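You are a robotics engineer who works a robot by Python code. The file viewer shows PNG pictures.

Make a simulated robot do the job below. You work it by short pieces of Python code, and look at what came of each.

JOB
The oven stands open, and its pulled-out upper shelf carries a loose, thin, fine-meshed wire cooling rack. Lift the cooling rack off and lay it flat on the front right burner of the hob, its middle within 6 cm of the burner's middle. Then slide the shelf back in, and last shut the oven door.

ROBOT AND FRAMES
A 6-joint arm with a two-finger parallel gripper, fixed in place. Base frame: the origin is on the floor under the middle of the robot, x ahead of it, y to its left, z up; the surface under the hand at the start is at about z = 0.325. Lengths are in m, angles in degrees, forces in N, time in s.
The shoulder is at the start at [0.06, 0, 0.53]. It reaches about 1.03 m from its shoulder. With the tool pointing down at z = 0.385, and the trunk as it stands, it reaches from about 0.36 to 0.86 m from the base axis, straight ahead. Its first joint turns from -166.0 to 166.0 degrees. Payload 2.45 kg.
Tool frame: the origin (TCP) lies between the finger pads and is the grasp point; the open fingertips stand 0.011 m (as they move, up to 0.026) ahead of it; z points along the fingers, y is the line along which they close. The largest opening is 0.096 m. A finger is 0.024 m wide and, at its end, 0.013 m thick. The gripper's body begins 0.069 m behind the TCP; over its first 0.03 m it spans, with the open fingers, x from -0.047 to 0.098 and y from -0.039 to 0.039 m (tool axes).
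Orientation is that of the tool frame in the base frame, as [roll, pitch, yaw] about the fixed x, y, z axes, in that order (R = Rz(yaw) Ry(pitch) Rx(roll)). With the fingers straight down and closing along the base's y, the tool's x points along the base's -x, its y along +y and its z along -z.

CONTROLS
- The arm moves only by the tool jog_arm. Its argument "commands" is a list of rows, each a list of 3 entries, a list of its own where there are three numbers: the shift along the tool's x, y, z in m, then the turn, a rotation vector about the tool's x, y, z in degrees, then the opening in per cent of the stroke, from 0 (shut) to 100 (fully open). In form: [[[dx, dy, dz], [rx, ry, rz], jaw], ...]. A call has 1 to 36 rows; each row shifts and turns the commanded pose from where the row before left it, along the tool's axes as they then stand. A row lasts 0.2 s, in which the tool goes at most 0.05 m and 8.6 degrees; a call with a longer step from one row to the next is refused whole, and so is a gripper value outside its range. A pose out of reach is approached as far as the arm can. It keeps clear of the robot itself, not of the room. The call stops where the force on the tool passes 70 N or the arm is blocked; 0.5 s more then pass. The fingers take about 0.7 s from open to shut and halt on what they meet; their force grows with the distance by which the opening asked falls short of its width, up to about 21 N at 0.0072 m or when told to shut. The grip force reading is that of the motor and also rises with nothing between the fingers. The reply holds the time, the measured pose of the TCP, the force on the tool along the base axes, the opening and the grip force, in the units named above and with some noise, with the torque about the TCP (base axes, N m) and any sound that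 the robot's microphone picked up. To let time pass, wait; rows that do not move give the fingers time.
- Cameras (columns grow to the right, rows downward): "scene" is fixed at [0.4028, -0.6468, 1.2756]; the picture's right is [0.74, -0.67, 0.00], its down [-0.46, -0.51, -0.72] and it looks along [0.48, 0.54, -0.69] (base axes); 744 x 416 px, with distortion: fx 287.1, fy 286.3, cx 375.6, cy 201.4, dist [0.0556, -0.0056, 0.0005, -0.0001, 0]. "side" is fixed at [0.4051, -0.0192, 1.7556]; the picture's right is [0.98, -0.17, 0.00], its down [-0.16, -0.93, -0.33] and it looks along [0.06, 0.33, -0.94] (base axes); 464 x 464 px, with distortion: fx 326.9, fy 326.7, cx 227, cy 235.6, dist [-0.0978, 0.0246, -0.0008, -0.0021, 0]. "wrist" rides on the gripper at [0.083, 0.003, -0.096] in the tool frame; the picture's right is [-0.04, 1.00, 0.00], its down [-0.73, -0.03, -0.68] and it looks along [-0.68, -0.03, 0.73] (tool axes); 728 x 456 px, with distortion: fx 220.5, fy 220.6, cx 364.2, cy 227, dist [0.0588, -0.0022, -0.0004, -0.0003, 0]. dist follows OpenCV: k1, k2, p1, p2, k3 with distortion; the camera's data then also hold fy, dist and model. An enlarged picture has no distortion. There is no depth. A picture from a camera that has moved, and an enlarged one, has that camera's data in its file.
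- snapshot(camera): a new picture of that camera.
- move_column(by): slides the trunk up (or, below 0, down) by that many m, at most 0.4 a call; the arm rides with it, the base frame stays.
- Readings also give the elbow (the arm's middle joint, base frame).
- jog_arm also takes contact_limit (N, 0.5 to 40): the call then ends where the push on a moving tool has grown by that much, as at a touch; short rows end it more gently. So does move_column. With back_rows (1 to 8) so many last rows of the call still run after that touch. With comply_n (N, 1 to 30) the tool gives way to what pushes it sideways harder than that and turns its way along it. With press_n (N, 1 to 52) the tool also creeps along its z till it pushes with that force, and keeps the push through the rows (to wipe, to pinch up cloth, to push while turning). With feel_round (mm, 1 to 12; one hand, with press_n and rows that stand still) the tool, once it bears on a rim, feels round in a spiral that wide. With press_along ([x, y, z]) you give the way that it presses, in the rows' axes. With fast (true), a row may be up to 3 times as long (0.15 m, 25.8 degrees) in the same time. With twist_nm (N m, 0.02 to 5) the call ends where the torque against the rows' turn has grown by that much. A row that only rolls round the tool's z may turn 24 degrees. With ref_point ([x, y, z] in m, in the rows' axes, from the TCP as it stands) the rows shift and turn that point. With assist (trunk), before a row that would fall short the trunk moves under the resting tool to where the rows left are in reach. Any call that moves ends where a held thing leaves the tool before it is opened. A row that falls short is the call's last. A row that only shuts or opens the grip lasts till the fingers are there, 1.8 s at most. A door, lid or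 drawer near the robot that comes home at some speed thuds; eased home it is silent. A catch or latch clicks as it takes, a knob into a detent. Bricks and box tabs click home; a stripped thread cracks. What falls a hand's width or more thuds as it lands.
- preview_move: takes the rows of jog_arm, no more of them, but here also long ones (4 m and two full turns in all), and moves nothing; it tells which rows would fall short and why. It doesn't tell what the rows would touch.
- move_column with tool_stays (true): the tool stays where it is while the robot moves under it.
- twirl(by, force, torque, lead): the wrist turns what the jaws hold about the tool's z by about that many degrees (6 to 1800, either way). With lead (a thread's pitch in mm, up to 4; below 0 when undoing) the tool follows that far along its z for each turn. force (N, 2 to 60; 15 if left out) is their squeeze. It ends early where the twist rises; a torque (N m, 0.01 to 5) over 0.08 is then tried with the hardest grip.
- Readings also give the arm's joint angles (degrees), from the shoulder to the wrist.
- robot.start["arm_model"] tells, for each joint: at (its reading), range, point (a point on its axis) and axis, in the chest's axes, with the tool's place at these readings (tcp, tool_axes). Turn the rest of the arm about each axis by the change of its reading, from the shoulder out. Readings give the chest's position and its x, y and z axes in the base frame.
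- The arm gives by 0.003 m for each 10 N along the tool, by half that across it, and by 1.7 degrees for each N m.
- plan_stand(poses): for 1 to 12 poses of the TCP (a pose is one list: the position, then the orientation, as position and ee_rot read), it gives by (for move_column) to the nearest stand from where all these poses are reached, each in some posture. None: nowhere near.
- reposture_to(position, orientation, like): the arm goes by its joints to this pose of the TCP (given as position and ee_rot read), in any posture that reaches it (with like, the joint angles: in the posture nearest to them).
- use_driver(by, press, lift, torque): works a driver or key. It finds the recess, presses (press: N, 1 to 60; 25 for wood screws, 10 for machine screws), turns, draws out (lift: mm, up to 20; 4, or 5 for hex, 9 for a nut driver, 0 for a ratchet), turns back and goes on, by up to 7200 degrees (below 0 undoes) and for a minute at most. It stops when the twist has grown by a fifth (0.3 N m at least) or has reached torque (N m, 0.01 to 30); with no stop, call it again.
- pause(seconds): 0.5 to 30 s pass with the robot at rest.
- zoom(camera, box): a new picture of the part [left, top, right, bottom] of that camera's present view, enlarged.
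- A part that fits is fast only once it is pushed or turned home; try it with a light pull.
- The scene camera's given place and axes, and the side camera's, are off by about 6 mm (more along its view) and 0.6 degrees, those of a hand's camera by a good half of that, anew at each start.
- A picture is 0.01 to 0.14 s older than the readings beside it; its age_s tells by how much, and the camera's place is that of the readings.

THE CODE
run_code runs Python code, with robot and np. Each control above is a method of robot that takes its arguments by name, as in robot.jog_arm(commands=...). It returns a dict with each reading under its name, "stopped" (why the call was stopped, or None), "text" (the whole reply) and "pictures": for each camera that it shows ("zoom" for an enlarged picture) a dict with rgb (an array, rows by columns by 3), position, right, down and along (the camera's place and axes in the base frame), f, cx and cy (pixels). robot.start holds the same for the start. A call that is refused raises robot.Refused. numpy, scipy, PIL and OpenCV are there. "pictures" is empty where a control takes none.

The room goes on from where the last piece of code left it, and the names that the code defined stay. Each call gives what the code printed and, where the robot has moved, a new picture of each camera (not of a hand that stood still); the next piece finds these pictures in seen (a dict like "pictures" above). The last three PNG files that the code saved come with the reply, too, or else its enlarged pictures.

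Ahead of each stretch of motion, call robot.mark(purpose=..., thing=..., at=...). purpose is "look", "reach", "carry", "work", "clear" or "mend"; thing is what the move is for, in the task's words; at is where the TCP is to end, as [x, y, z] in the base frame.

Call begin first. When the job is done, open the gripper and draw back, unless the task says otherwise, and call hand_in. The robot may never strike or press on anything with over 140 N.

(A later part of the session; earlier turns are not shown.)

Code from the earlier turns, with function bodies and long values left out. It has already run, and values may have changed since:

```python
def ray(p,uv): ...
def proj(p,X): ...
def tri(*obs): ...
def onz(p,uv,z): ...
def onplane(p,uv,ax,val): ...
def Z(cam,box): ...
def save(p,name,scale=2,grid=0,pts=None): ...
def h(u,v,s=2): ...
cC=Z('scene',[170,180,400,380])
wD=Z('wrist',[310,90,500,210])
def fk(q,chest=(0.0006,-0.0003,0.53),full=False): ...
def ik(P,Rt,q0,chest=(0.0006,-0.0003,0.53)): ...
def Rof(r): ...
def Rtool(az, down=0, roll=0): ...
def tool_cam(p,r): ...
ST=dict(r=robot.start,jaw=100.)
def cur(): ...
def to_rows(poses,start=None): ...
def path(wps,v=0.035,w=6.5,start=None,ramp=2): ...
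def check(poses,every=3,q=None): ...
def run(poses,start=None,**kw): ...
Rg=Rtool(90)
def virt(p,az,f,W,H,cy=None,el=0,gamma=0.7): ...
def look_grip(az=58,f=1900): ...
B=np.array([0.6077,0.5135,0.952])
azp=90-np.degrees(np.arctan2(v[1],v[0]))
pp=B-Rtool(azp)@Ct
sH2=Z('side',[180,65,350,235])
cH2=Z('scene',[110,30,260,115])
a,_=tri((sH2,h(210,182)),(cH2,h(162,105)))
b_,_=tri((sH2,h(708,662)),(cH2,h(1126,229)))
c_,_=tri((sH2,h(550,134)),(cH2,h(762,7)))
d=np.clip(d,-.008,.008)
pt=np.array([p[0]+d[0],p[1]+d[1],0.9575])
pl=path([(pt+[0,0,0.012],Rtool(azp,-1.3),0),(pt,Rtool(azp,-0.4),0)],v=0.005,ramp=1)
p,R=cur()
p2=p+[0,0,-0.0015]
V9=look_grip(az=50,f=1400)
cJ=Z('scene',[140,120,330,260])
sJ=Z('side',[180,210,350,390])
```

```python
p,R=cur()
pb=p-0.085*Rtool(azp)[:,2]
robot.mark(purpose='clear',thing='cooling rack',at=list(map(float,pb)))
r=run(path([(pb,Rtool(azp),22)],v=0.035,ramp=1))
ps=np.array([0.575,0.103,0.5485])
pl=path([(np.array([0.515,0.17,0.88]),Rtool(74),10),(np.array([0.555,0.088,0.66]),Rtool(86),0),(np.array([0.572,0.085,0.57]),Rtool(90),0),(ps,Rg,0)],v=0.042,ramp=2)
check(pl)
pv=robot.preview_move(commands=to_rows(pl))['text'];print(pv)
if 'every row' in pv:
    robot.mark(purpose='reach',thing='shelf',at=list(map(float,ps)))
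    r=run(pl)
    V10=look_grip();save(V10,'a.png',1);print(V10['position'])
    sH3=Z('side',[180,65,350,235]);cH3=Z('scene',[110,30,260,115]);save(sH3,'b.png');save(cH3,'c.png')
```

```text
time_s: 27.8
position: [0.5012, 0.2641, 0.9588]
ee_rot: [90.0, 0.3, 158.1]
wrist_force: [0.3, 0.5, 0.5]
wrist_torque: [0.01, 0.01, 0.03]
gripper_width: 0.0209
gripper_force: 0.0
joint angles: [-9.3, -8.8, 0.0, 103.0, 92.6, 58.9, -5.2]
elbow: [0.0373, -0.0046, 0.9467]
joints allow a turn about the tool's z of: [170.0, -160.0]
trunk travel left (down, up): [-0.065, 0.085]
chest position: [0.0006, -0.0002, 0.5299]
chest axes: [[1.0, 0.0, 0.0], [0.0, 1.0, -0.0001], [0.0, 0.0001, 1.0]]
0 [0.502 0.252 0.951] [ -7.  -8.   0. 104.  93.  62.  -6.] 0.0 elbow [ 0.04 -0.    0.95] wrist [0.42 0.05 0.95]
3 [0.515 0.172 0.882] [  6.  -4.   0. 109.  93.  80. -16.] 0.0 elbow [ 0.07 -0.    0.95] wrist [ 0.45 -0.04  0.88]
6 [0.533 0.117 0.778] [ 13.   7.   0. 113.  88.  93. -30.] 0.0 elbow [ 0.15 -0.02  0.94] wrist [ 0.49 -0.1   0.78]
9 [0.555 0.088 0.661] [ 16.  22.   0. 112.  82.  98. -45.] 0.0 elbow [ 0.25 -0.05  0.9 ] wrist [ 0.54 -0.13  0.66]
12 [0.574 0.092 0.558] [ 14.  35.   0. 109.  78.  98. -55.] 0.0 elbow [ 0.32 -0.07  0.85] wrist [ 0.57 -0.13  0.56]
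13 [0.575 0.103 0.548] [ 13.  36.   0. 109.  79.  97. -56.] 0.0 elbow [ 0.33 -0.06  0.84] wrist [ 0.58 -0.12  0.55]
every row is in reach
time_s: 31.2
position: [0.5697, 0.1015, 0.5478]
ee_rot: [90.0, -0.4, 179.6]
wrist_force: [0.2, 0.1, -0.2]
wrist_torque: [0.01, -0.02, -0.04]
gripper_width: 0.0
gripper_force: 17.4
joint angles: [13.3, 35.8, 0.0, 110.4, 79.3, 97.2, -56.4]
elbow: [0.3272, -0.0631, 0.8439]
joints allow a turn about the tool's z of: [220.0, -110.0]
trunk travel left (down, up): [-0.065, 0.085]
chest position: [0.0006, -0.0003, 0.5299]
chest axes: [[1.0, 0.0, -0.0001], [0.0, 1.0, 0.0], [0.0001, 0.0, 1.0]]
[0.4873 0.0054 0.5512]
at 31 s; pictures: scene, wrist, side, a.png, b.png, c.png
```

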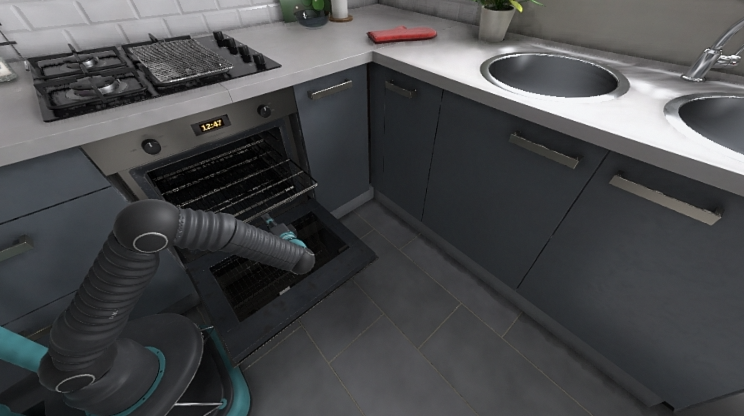

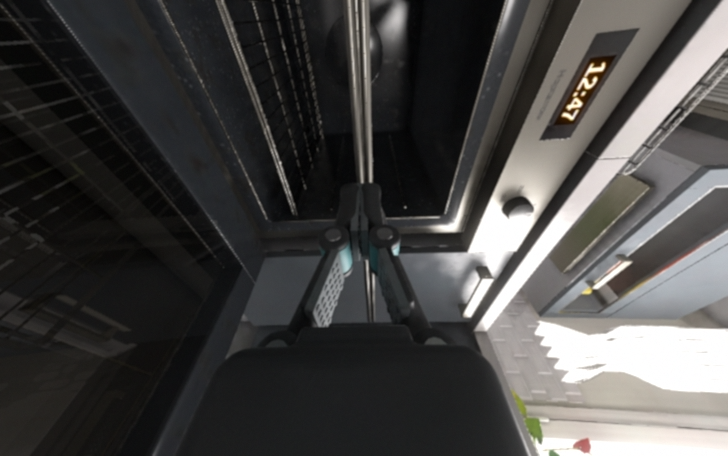

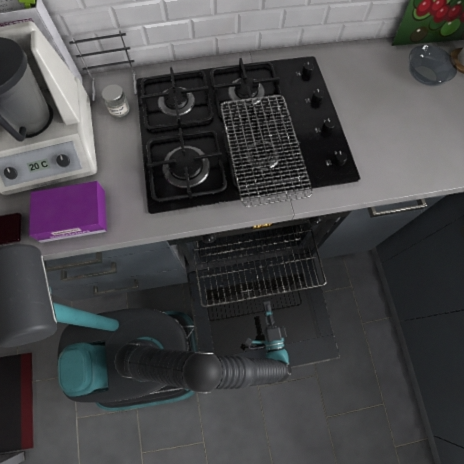

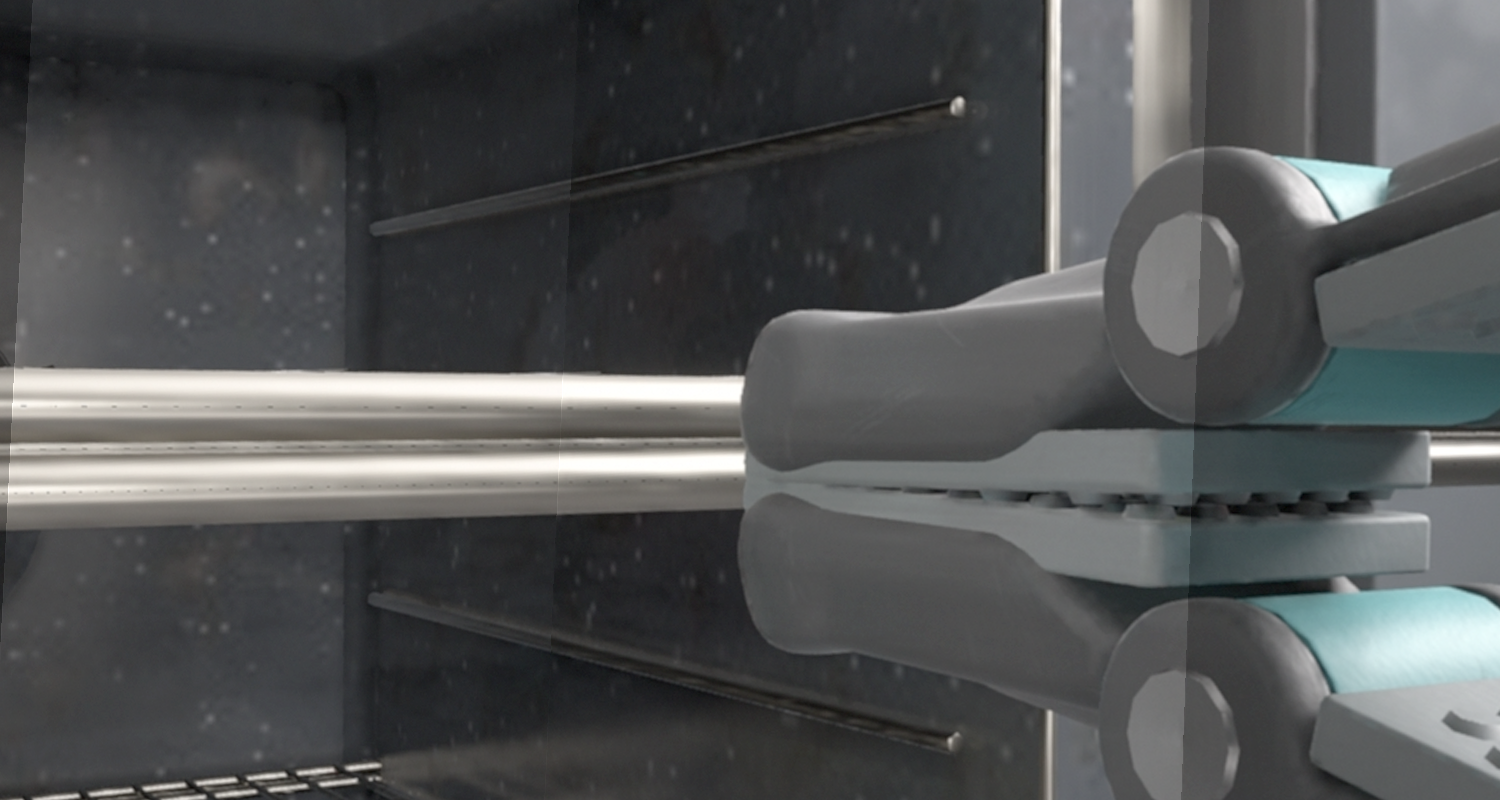

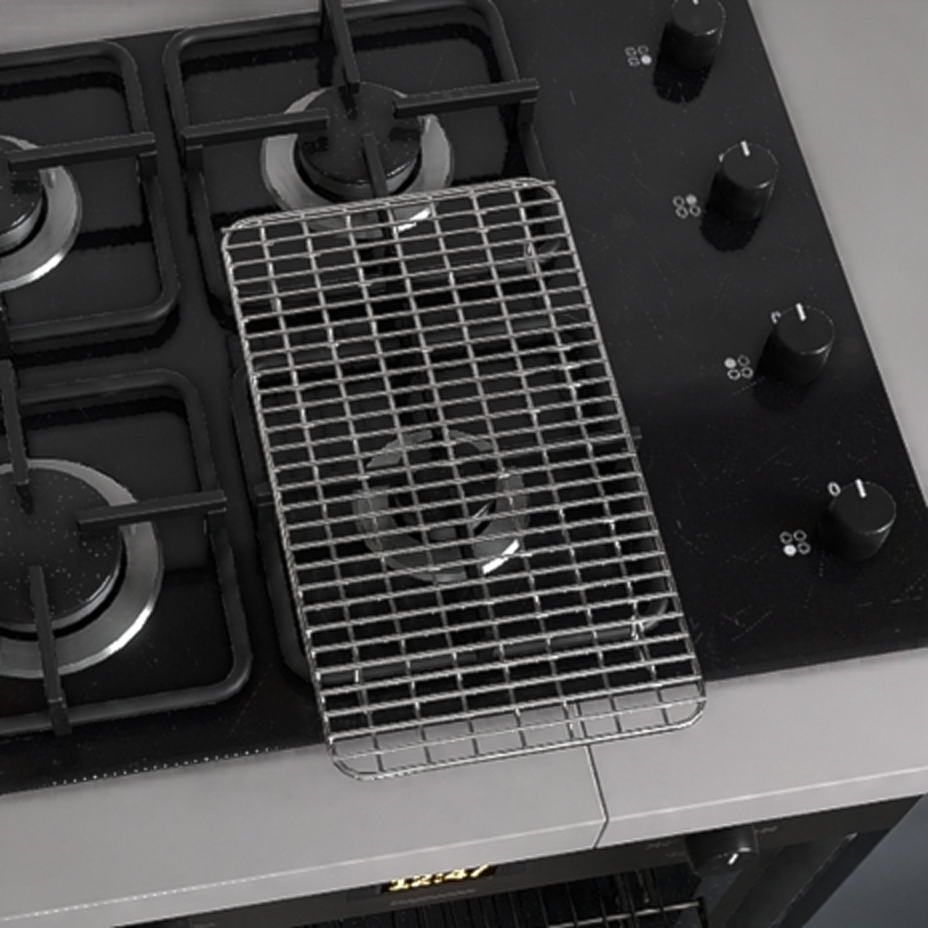

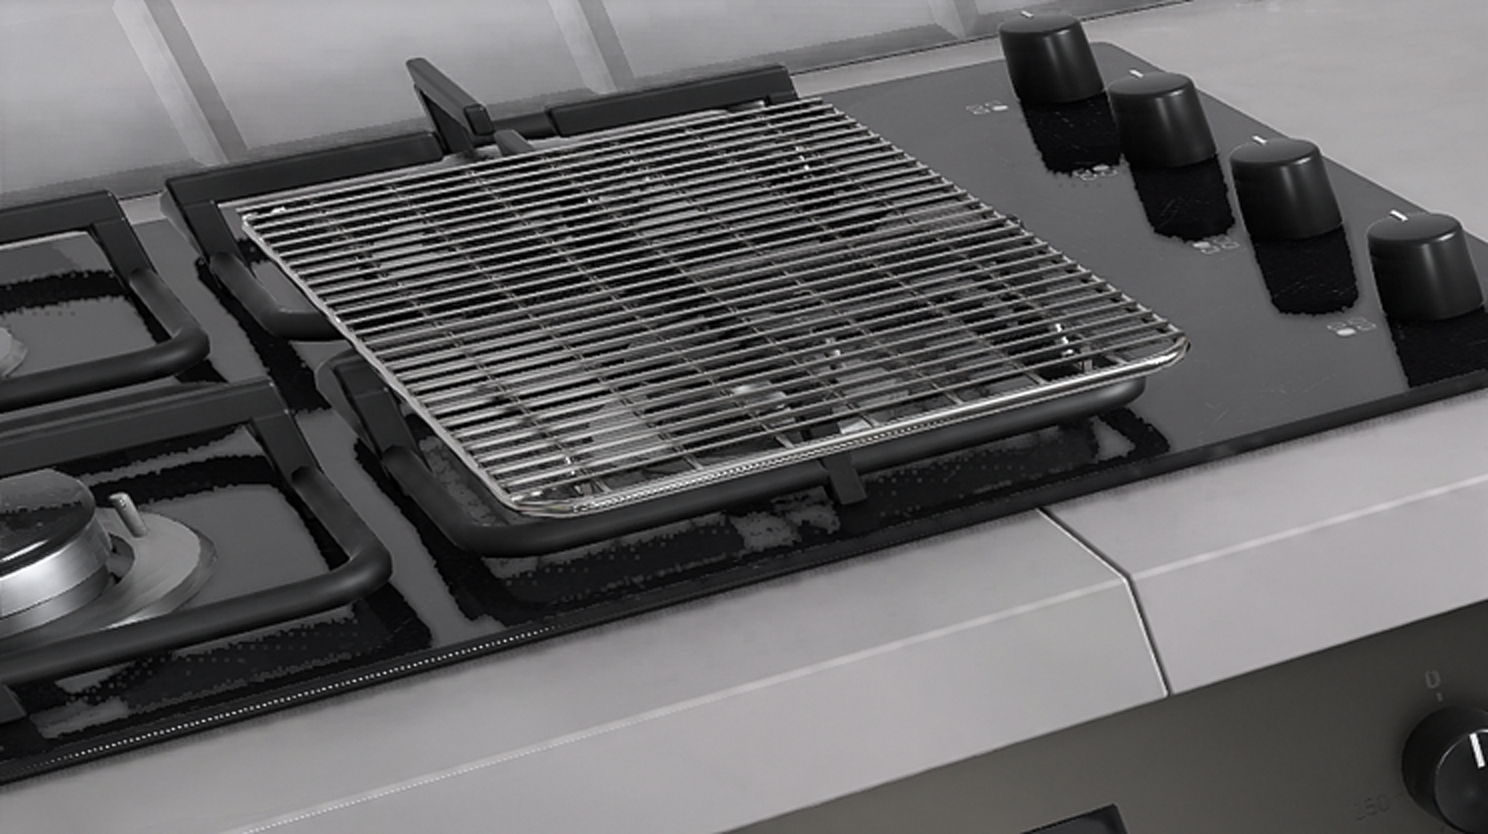

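```python
cs=[tri((sH3,h(*a)),(cH3,h(*b)))[0] for a,b in (((222,231),(242,213)),((554,182),(820,99)),((704,705),(1184,335)),((330,760),(511,498)))]
print(np.array(cs),np.mean(cs,0),'off',np.linalg.norm((np.mean(cs,0)-B)[:2]))
pt=np.array([0.572,0.335,0.5497])
robot.mark(purpose='work',thing='shelf',at=list(map(float,pt)))
p,R=cur()
ys=p[1]+np.cumsum([.005,.006,.007,.009,.013,.018,.022,.024,.024,.024,.024,.022,.018,.012,.0055])
pl=[(np.array([np.interp(i,[-1,2],[p[0],pt[0]]),y,np.interp(i,[-1,1],[p[2],pt[2]])]),Rg,0) for i,y in enumerate(ys)]
r=run(pl)
cJ2=Z('scene',[140,120,330,260]);save(cJ2,'b.png')
sJ2=Z('side',[180,200,340,360]);save(sJ2,'c.png')
```

```text
[[0.5107 0.6864 0.9567]
 [0.7065 0.6862 0.9586]
 [0.705  0.341  0.9591]
 [0.5095 0.3443 0.9577]] [0.6079 0.5145 0.958 ] off 0.0009754725744948365
time_s: 34.6
position: [0.5746, 0.334, 0.5493]
ee_rot: [90.1, 0.4, 180.0]
wrist_force: [0.6, -0.8, 0.7]
wrist_torque: [0.03, -0.03, 0.0]
gripper_width: 0.0
gripper_force: 15.2
joint angles: [-12.4, 35.9, 0.0, 109.7, 100.3, 83.1, -56.5]
elbow: [0.3318, 0.0598, 0.843]
joints allow a turn about the tool's z of: [220.0, -110.0]
trunk travel left (down, up): [-0.065, 0.085]
chest position: [0.0006, -0.0002, 0.5299]
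chest axes: [[1.0, 0.0, -0.0001], [0.0, 1.0, -0.0001], [0.0001, 0.0001, 1.0]]
at 35 s; pictures: scene, wrist, side, b.png, c.png
```

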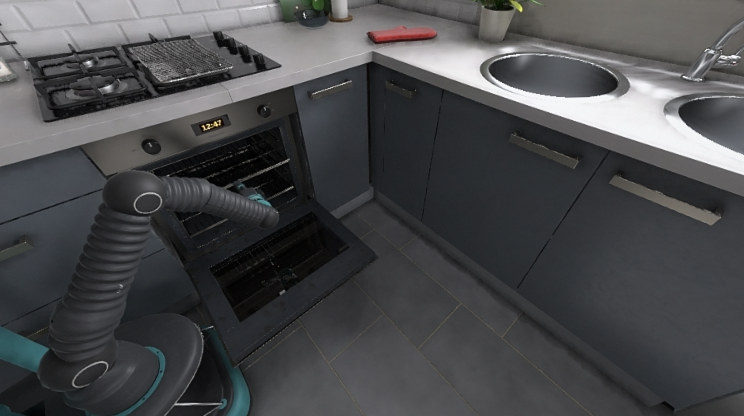

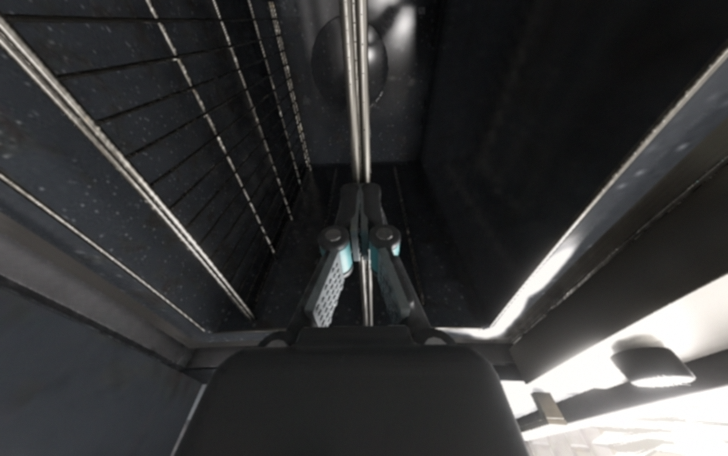

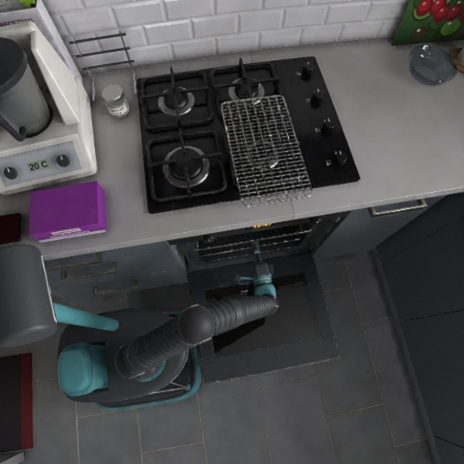

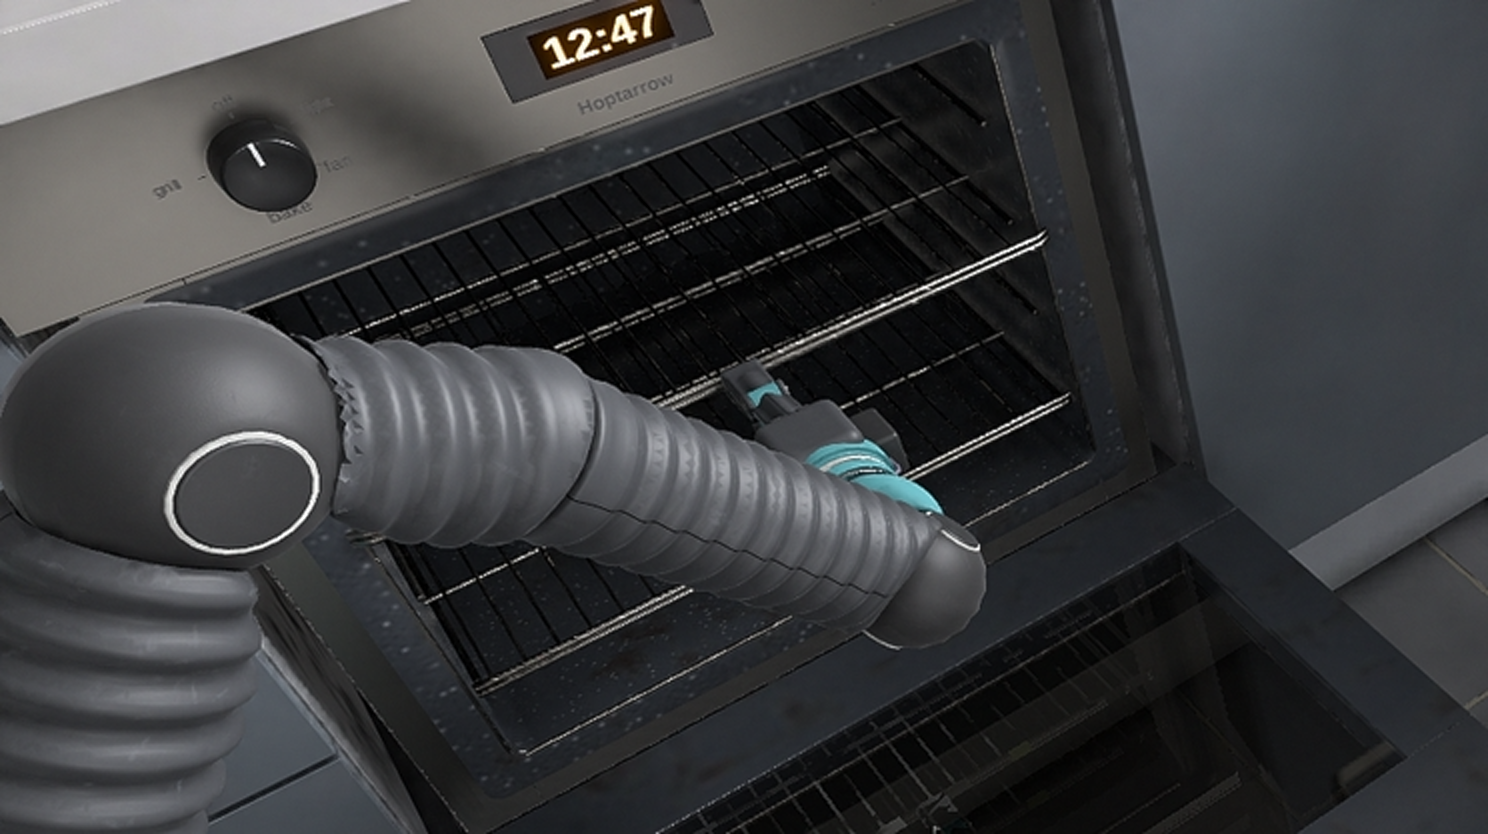

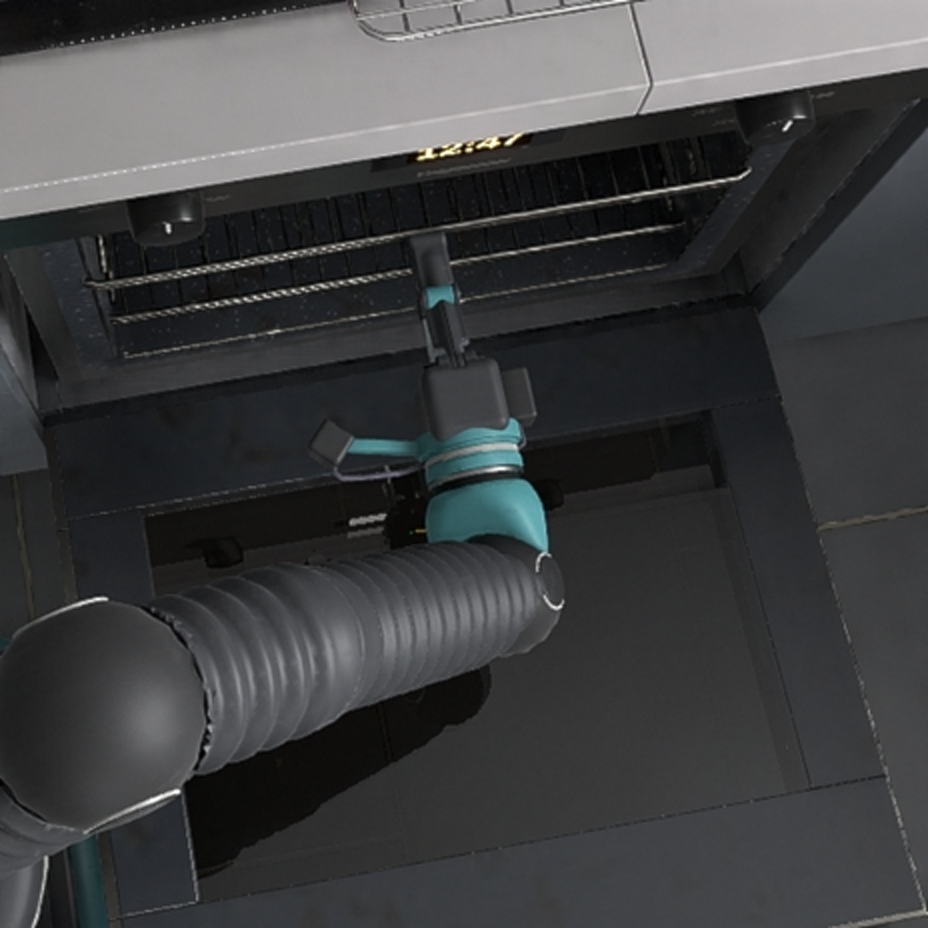

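```python
p,R=cur()
robot.mark(purpose='work',thing='shelf',at=[float(p[0]),0.36,float(p[2])])
r=run([(p+[0,0.004*(i+1),0],R,0) for i in range(9)],contact_limit=12)
cJ2=Z('scene',[140,120,330,260]);save(cJ2,'b.png')
sJ2=Z('side',[180,200,340,360]);save(sJ2,'c.png')
cK=Z('scene',[175,255,285,380]);cK2=(255*(cK['rgb']/255.)**.6).astype(np.uint8);save(cK2,'a.png')
```

```text
time_s: 36.8
position: [0.5736, 0.3567, 0.5481]
ee_rot: [90.0, 0.4, -179.9]
wrist_force: [0.1, -5.4, -0.8]
wrist_torque: [0.05, 0.0, -0.06]
gripper_width: 0.0
gripper_force: 14.8
joint angles: [-14.8, 36.3, 0.0, 108.8, 102.2, 81.7, -56.3]
elbow: [0.3305, 0.0701, 0.8427]
joints allow a turn about the tool's z of: [220.0, -110.0]
trunk travel left (down, up): [-0.065, 0.085]
chest position: [0.0007, -0.0003, 0.5299]
chest axes: [[1.0, 0.0003, -0.0001], [-0.0003, 1.0, 0.0], [0.0001, 0.0, 1.0]]
stopped in row 9: the force on the tool changed by as much as was asked; the commanded pose now lies on the row's line, as far along as the tool got
at 37 s; pictures: scene, wrist, side, b.png, c.png, a.png
```

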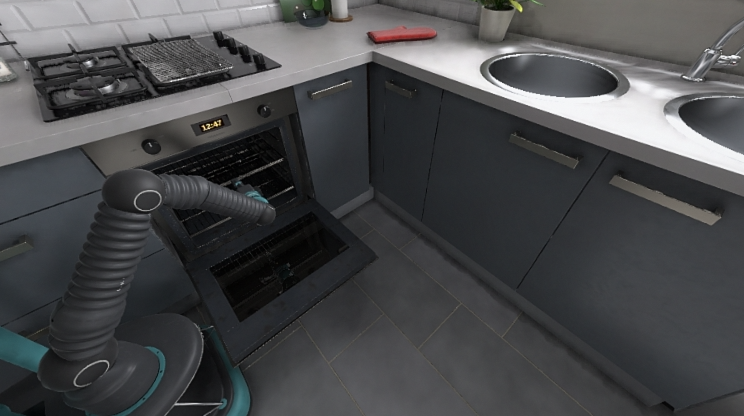

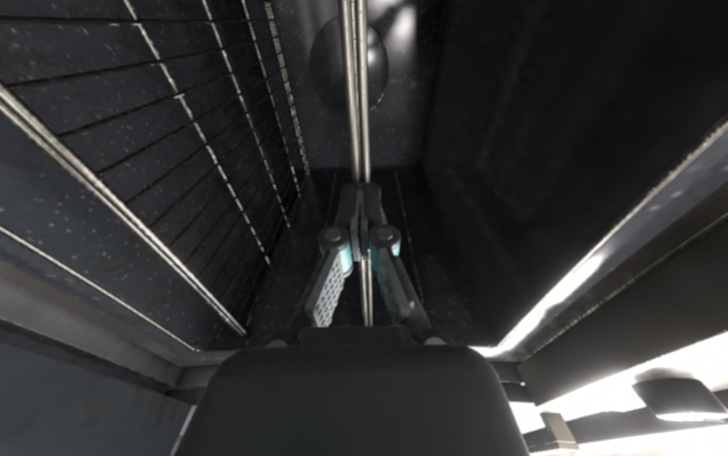

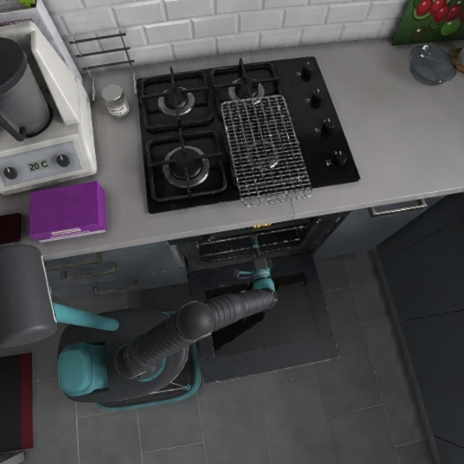

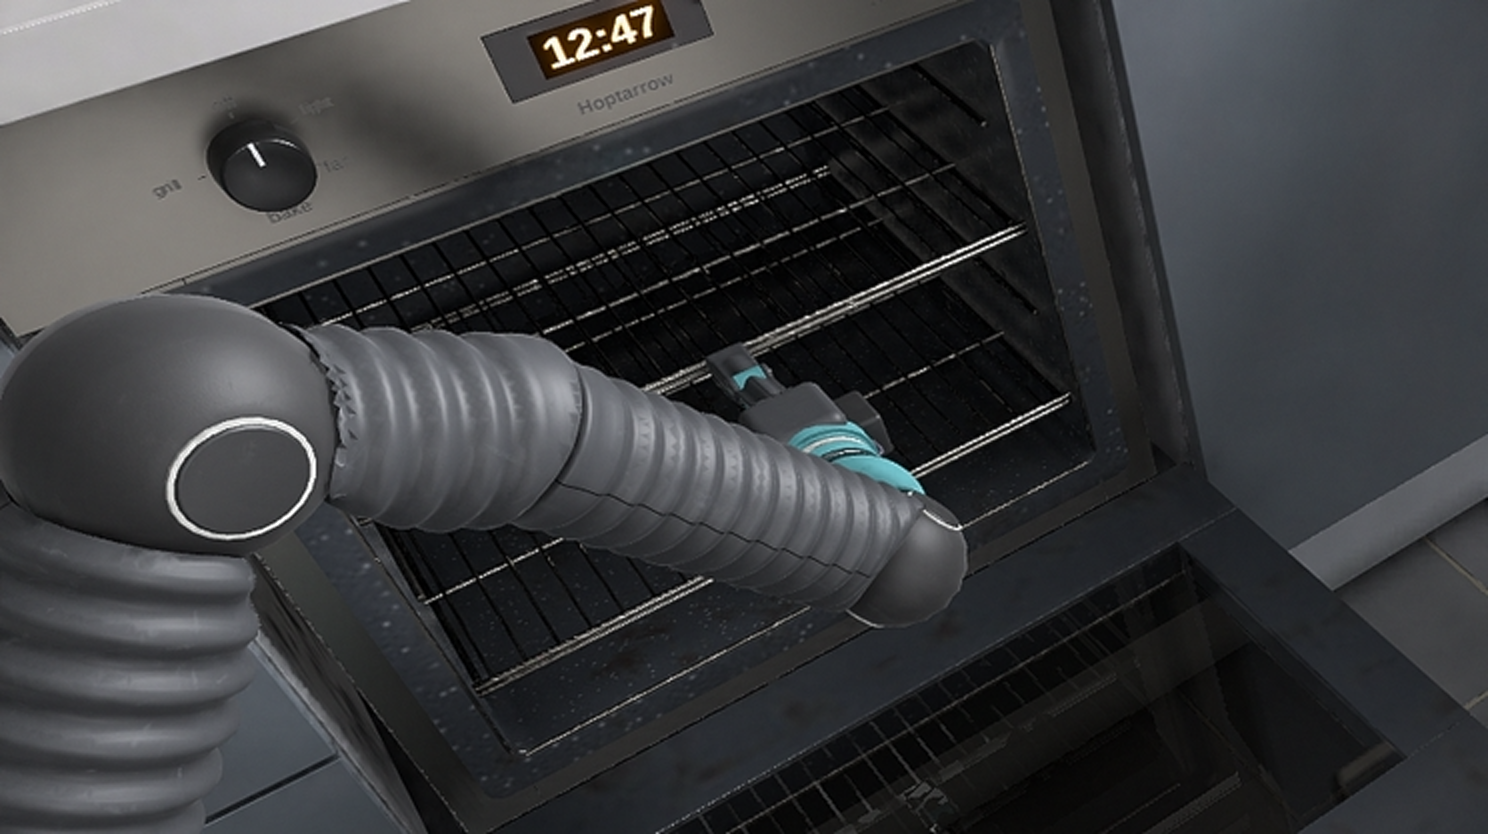

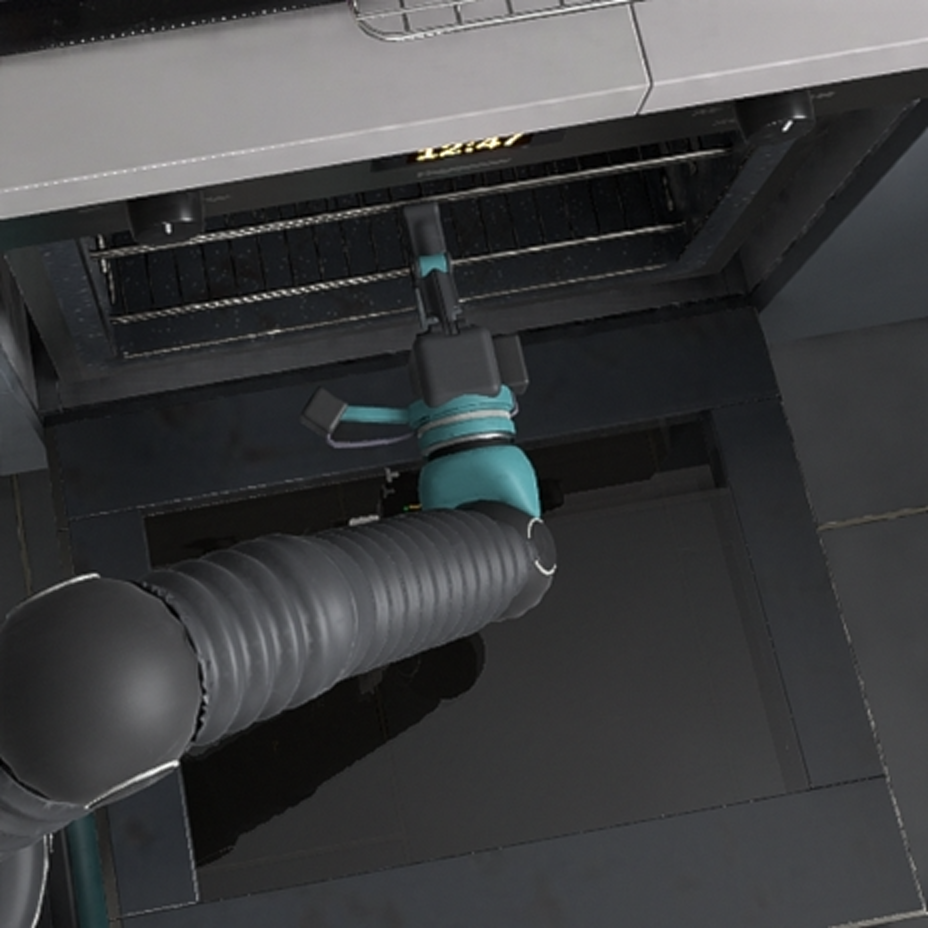

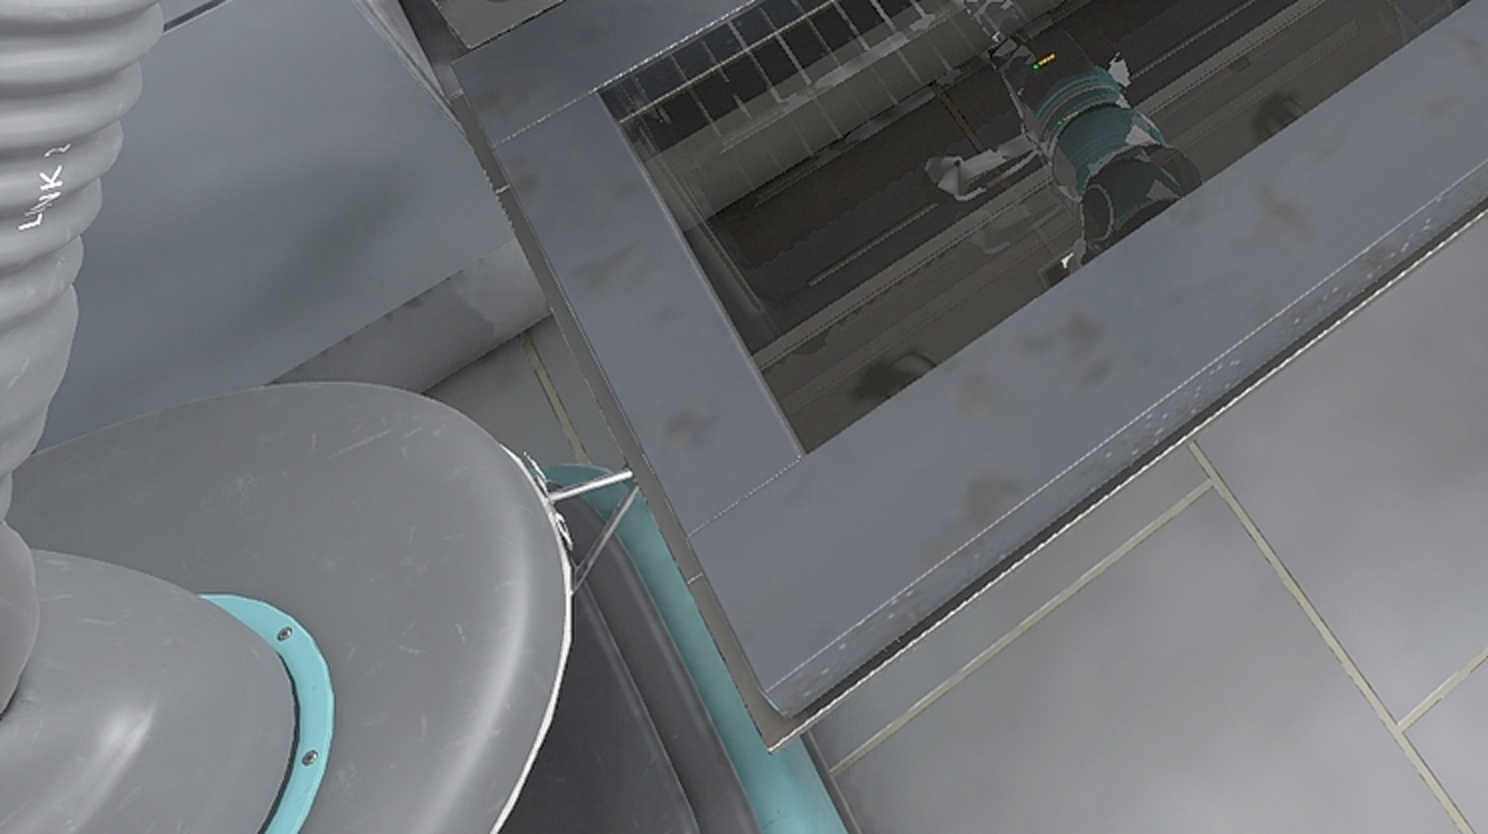

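```python
print('upper',onz(sJ2,h(600,173),0.549),'lower',onz(sJ2,h(600,238),0.384))
for name,obs in {
 'glassFL':[(cK,h(770,750)),(sJ,h(141,888))],
 'glassFR':[(cC,h(1129,329)),(sJ,h(842,753)),(wD,h(287,587))],
 'innerFL':[(cK,h(765,690)),(sJ,h(150,880))],
 'winFL':[(cK,h(803,456)),(sJ,h(202,743))],
 'winFR':[(cJ,h(1408,757)),(sJ,h(741,643))],
 'winBR':[(cJ2,h(1181,541)),(sJ2,h(712,408))],
 'innerBR':[(cJ2,h(1188,462)),(sJ2,h(752,305))],
 'innerBL':[(cK,h(455,65)),(sJ2,h(55,425))],
 }.items():
    print(name,tri(*obs))
qn=np.array(ST['r']['joint angles'])
for x in (0.5,0.58,0.66,0.72):
  for y,az,dn in ((-0.09,90,0),(-0.09,90,-15),(-0.2,90,0),(-0.2,80,0)):
    for z in (0.255,0.38):
      q,e=ik(np.array([x,y,z]),Rtool(az,dn),[30,60,0,80,60,105,-60]);print(x,y,z,az,dn,q.round(0),round(e,4))
```

```text
upper [0.7097 0.3851 0.549 ] lower [0.7387 0.3875 0.384 ]
glassFL (array([ 0.2814, -0.1394,  0.2961]), [0.0006032596161294568, 0.0006032596161294012])
glassFR (array([ 0.8718, -0.1412,  0.3019]), [0.0004557526581815042, 0.0026584592203141573, 0.0027252944603017074])
innerFL (array([ 0.2932, -0.132 ,  0.3308]), [0.0014493679830260592, 0.0014493679830259016])
winFL (array([ 0.3501, -0.0382,  0.3268]), [0.0011833177935136024, 0.0011833177935134905])
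winFR (array([ 0.8067, -0.0391,  0.3283]), [0.000553669823747718, 0.0005536698237479547])
winBR (array([0.81  , 0.2532, 0.3162]), [0.0001330246285042987, 0.0001330246285039651])
innerBR (array([0.8656, 0.3314, 0.3118]), [0.0008499916657157295, 0.0008499916657156795])
innerBL (array([0.294 , 0.3318, 0.3094]), [0.0011620823929492435, 0.0011620823929490418])
0.5 -0.09 0.255 90 0 [ 35.  72.   0.  94.  55.  98. -79.] 0.0
0.5 -0.09 0.38 90 0 [ 35.  56.   0. 103.  56. 101. -73.] 0.0
0.5 -0.09 0.255 90 -15 [ 35.  80.   0.  89.  59. 111. -80.] 0.0
0.5 -0.09 0.38 90 -15 [ 35.  63.   0. 101.  60. 114. -76.] 0.0
0.5 -0.2 0.255 90 0 [ 44.  77.   0.  79.  49. 107. -72.] 0.0
0.5 -0.2 0.38 90 0 [ 44.  61.   0.  89.  50. 110. -68.] 0.0
0.5 -0.2 0.255 80 0 [ 46.  74.   0.  86.  55. 102. -74.] 0.0
0.5 -0.2 0.38 80 0 [ 46.  59.   0.  95.  57. 105. -69.] 0.0
0.58 -0.09 0.255 90 0 [ 31.  76.   0.  80.  61. 102. -69.] 0.0
0.58 -0.09 0.38 90 0 [ 31.  61.   0.  90.  62. 104. -64.] 0.0
0.58 -0.09 0.255 90 -15 [ 30.  84.   0.  74.  67. 115. -69.] 0.0
0.58 -0.09 0.38 90 -15 [ 30.  68.   0.  87.  69. 116. -65.] 0.0
0.58 -0.2 0.255 90 0 [ 39.  82.   0.  63.  56. 111. -62.] 0.0
0.58 -0.2 0.38 90 0 [ 39.  67.   0.  75.  58. 113. -58.] 0.0
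0.58 -0.2 0.255 80 0 [ 41.  79.   0.  72.  62. 104. -65.] 0.0
0.58 -0.2 0.38 80 0 [ 41.  64.   0.  82.  63. 107. -60.] 0.0
0.66 -0.09 0.255 90 0 [ 27.  83.   0.  61.  67. 106. -57.] 0.0
0.66 -0.09 0.38 90 0 [ 27.  68.   0.  73.  68. 107. -54.] 0.0
0.66 -0.09 0.255 90 -15 [ 27.  91.   0.  54.  77. 118. -54.] 0.0
0.66 -0.09 0.38 90 -15 [ 27.  74.   0.  69.  77. 118. -53.] 0.0
0.66 -0.2 0.255 90 0 [ 35.  92.   0.  38.  66. 116. -46.] 0.0
0.66 -0.2 0.38 90 0 [ 35.  75.   0.  55.  66. 116. -46.] 0.0
0.66 -0.2 0.255 80 0 [ 37.  86.   0.  53.  69. 107. -52.] 0.0
0.66 -0.2 0.38 80 0 [ 37.  71.   0.  66.  70. 108. -50.] 0.0
0.72 -0.09 0.255 90 0 [ 25.  92.   0.  40.  73. 109. -44.] 0.0
0.72 -0.09 0.38 90 0 [ 25.  75.   0.  56.  73. 109. -44.] 0.0
0.72 -0.09 0.255 90 -15 [ 25. 103.   0.  25.  87. 119. -35.] 0.0
0.72 -0.09 0.38 90 -15 [ 25.  81.   0.  52.  84. 118. -41.] 0.0
0.72 -0.2 0.255 90 0 [ 33. 104.   0.  11.  75. 116. -29.] 0.0183
0.72 -0.2 0.38 90 0 [ 33.  88.   0.  27.  75. 119. -29.] 0.0
0.72 -0.2 0.255 80 0 [ 34.  98.   0.  26.  76. 110. -36.] 0.0
0.72 -0.2 0.38 80 0 [ 34.  78.   0.  48.  75. 109. -39.] 0.0
at 37 s; pictures: none, as the robot has not moved
```

```python
p,R=cur()
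pa=np.array([0.565,-0.19,0.262])
pl=path([(np.array([0.572,0.22,0.545]),Rg,0),(np.array([0.565,-0.08,0.47]),Rtool(87),30),(np.array([0.56,-0.195,0.38]),Rtool(85),45),(pa,Rg,45)],v=0.042,ramp=2)
check(pl,every=2)
pv=robot.preview_move(commands=to_rows(pl))['text'];print(pv)
if 'every row' in pv:
    robot.mark(purpose='reach',thing='oven door',at=list(map(float,pa)))
    r=run(pl)
    ws=[robot.snapshot(camera='wrist')['pictures']['wrist']]+[Z('wrist',[260,y,540,y+175]) for y in (0,160)]
    V11=virt(ws,50,900,1500,1000);save(V11,'a.png',1);print(V11['position'])
```

```text
0 [0.573 0.343 0.548] [-13.  36.   0. 110. 101.  83. -57.] 0.0 elbow [0.33 0.06 0.84] wrist [0.57 0.12 0.55]
2 [0.573 0.273 0.547] [ -6.  35.   0. 112.  95.  87. -57.] 0.0 elbow [0.33 0.03 0.85] wrist [0.57 0.05 0.55]
4 [0.572 0.19  0.543] [  4.  35.   0. 113.  87.  92. -58.] 0.0 elbow [ 0.33 -0.02  0.85] wrist [ 0.57 -0.03  0.54]
6 [0.57  0.106 0.53 ] [ 13.  37.   0. 111.  80.  96. -59.] 0.0 elbow [ 0.34 -0.06  0.84] wrist [ 0.57 -0.12  0.53]
8 [0.568 0.023 0.508] [ 22.  41.   0. 107.  73. 100. -60.] 0.0 elbow [ 0.34 -0.11  0.82] wrist [ 0.56 -0.2   0.51]
10 [ 0.566 -0.055  0.48 ] [ 29.  47.   0. 101.  67. 104. -61.] 0.0 elbow [ 0.35 -0.16  0.79] wrist [ 0.56 -0.28  0.48]
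12 [ 0.563 -0.135  0.443] [ 36.  54.   0.  93.  62. 107. -61.] 0.0 elbow [ 0.35 -0.21  0.74] wrist [ 0.55 -0.36  0.44]
14 [ 0.56  -0.194  0.385] [ 41.  63.   0.  83.  59. 109. -62.] 0.0 elbow [ 0.35 -0.25  0.68] wrist [ 0.54 -0.42  0.39]
16 [ 0.562 -0.194  0.309] [ 40.  73.   0.  75.  56. 109. -64.] 0.0 elbow [ 0.37 -0.26  0.61] wrist [ 0.56 -0.42  0.31]
18 [ 0.565 -0.19   0.262] [ 39.  79.   0.  69.  55. 109. -65.] 0.0 elbow [ 0.38 -0.26  0.57] wrist [ 0.57 -0.41  0.26]
every row is in reach
time_s: 41.2
position: [0.5655, -0.1867, 0.265]
ee_rot: [89.9, -0.3, 179.9]
wrist_force: [0.0, 0.0, 0.3]
wrist_torque: [0.03, -0.02, -0.02]
gripper_width: 0.0421
gripper_force: 0.1
joint angles: [39.0, 78.9, 0.0, 69.8, 55.3, 109.2, -64.3]
elbow: [0.3826, -0.26, 0.57]
joints allow a turn about the tool's z of: [230.0, -100.0]
trunk travel left (down, up): [-0.065, 0.085]
chest position: [0.0006, -0.0004, 0.5299]
chest axes: [[1.0, 0.0, -0.0001], [0.0, 1.0, 0.0002], [0.0001, -0.0002, 1.0]]
[ 0.4813 -0.2836  0.2676]
at 41 s; pictures: scene, wrist, side, a.png
```

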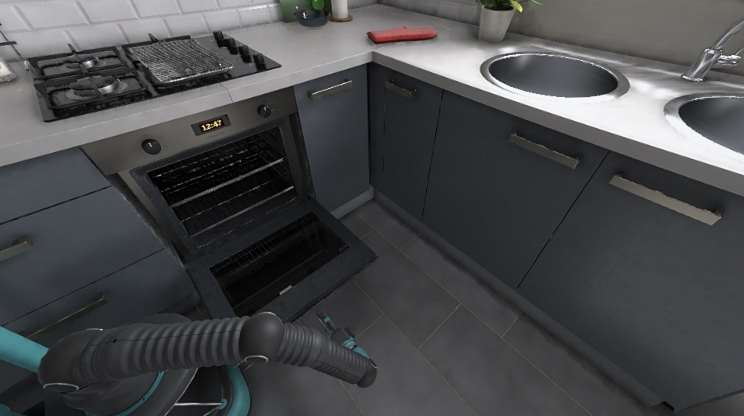

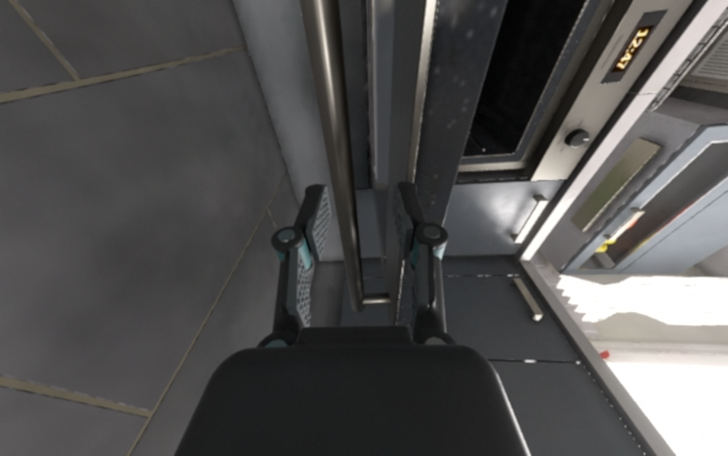

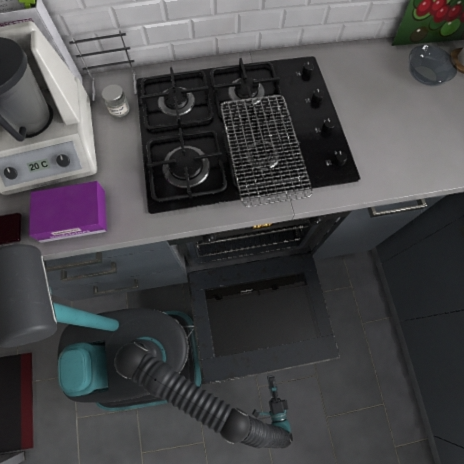

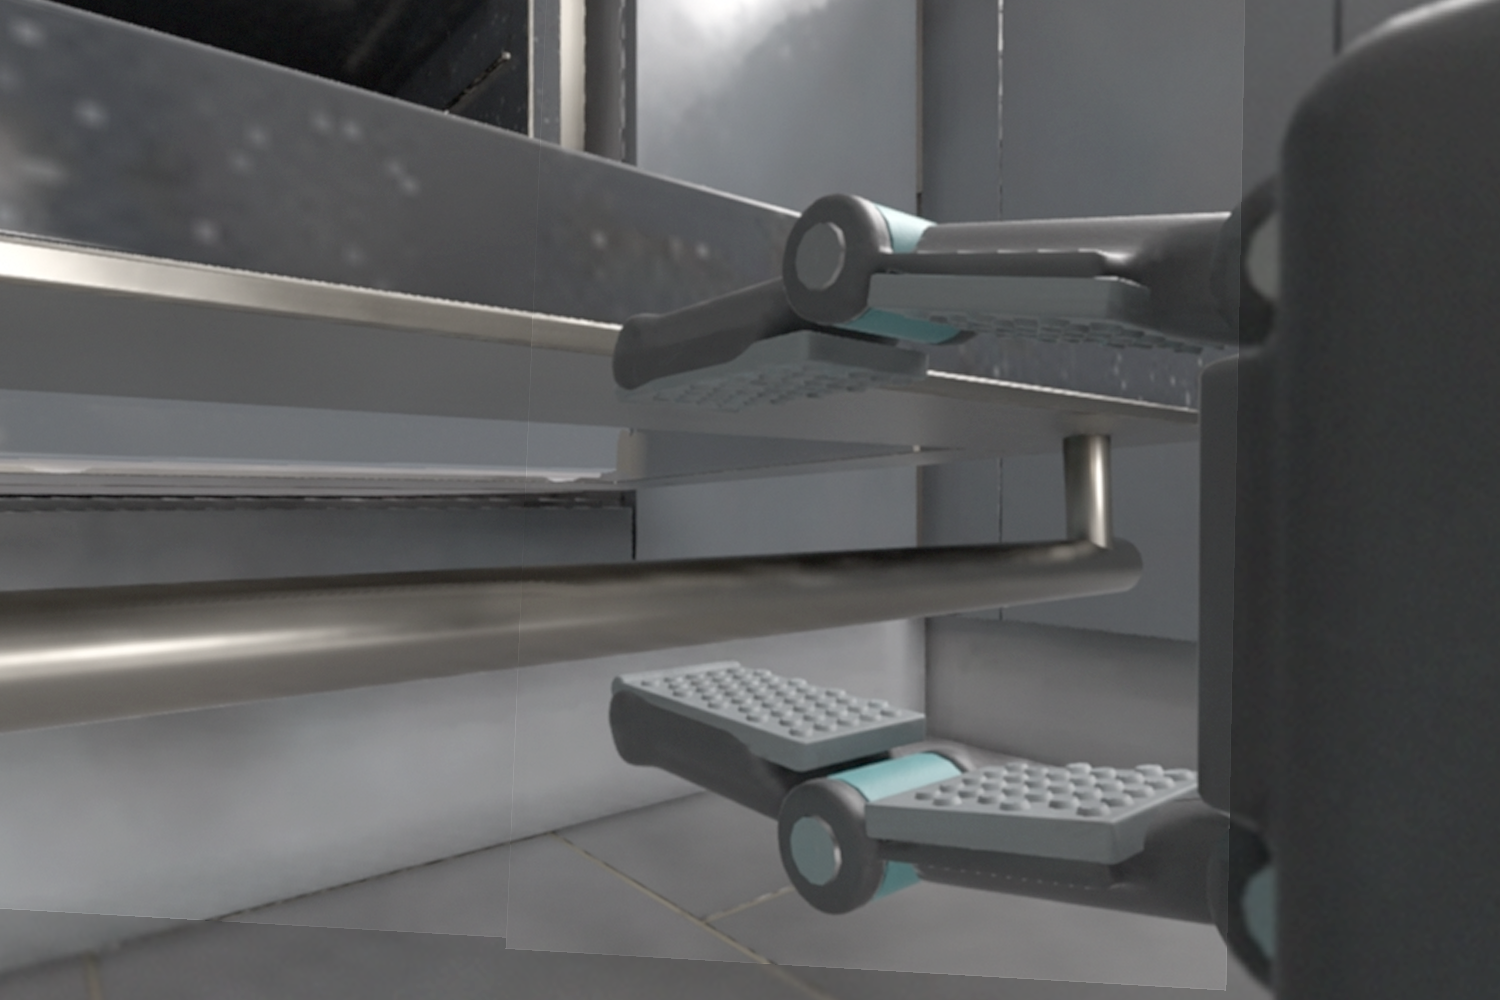

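```python
for uv in ((10,281),(300,318),(600,355),(1180,416)): print('edge',onplane(V11,uv,1,-0.140))
for uv in ((60,10),(400,100),(780,206)): print('inner edge',onplane(V11,uv,1,-0.132))
for uv in ((10,390),(300,408),(600,427)): print('window top',onplane(V11,uv,1,-0.04),onz(V11,uv,0.293))
for z in (0.294,0.295,0.296): print('post',onz(V11,(1087,436),z))
for y in (-0.11,-0.10,-0.09,-0.08):
    print(y,[ (onplane(V11,(u,a),1,y).round(4),onplane(V11,(u,b),1,y)[2].round(4)) for u,a,b in((10,591,731),(400,573,681),(800,552,632))],onplane(V11,(1087,436),1,y),onplane(V11,(1125,566),1,y))
wH=Z('wrist',[330,270,420,326]);V12=virt([ws[0],wH],29,3500,1200,900);save(V12,'a.png',1)
```

```text
edge [ 0.4827 -0.14    0.2946]
edge [ 0.5156 -0.14    0.2943]
edge [ 0.566  -0.14    0.2941]
edge [ 0.7969 -0.14    0.2968]
inner edge [ 0.488  -0.132   0.3332]
inner edge [ 0.5328 -0.132   0.3339]
inner edge [ 0.6174 -0.132   0.3341]
window top [ 0.4837 -0.04    0.2906] [ 0.484  -0.0146  0.293 ]
window top [ 0.5395 -0.04    0.2905] [ 0.5458 -0.0134  0.293 ]
window top [ 0.625  -0.04    0.2902] [ 0.6426 -0.0102  0.293 ]
post [ 0.8264 -0.0886  0.294 ]
post [ 0.8395 -0.0812  0.295 ]
post [ 0.8526 -0.0738  0.296 ]
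-0.11 [(array([ 0.483, -0.11 ,  0.254]), np.float64(0.2332)), (array([ 0.5402, -0.11  ,  0.2537]), np.float64(0.2332)), (array([ 0.6442, -0.11  ,  0.2539]), np.float64(0.2327))] [ 0.7885 -0.11    0.2911] [ 0.8165 -0.11    0.242 ]
-0.1 [(array([ 0.4831, -0.1   ,  0.2533]), np.float64(0.2312)), (array([ 0.5436, -0.1   ,  0.2529]), np.float64(0.2313)), (array([ 0.6536, -0.1   ,  0.2531]), np.float64(0.2307))] [ 0.8062 -0.1     0.2925] [ 0.8358 -0.1     0.2406]
-0.09 [(array([ 0.4832, -0.09  ,  0.2525]), np.float64(0.2292)), (array([ 0.547 , -0.09  ,  0.2521]), np.float64(0.2293)), (array([ 0.663 , -0.09  ,  0.2523]), np.float64(0.2287))] [ 0.8239 -0.09    0.2938] [ 0.8551 -0.09    0.2391]
-0.08 [(array([ 0.4833, -0.08  ,  0.2517]), np.float64(0.2272)), (array([ 0.5504, -0.08  ,  0.2513]), np.float64(0.2273)), (array([ 0.6724, -0.08  ,  0.2515]), np.float64(0.2267))] [ 0.8416 -0.08    0.2952] [ 0.8744 -0.08    0.2376]
at 41 s; pictures: a.png
```

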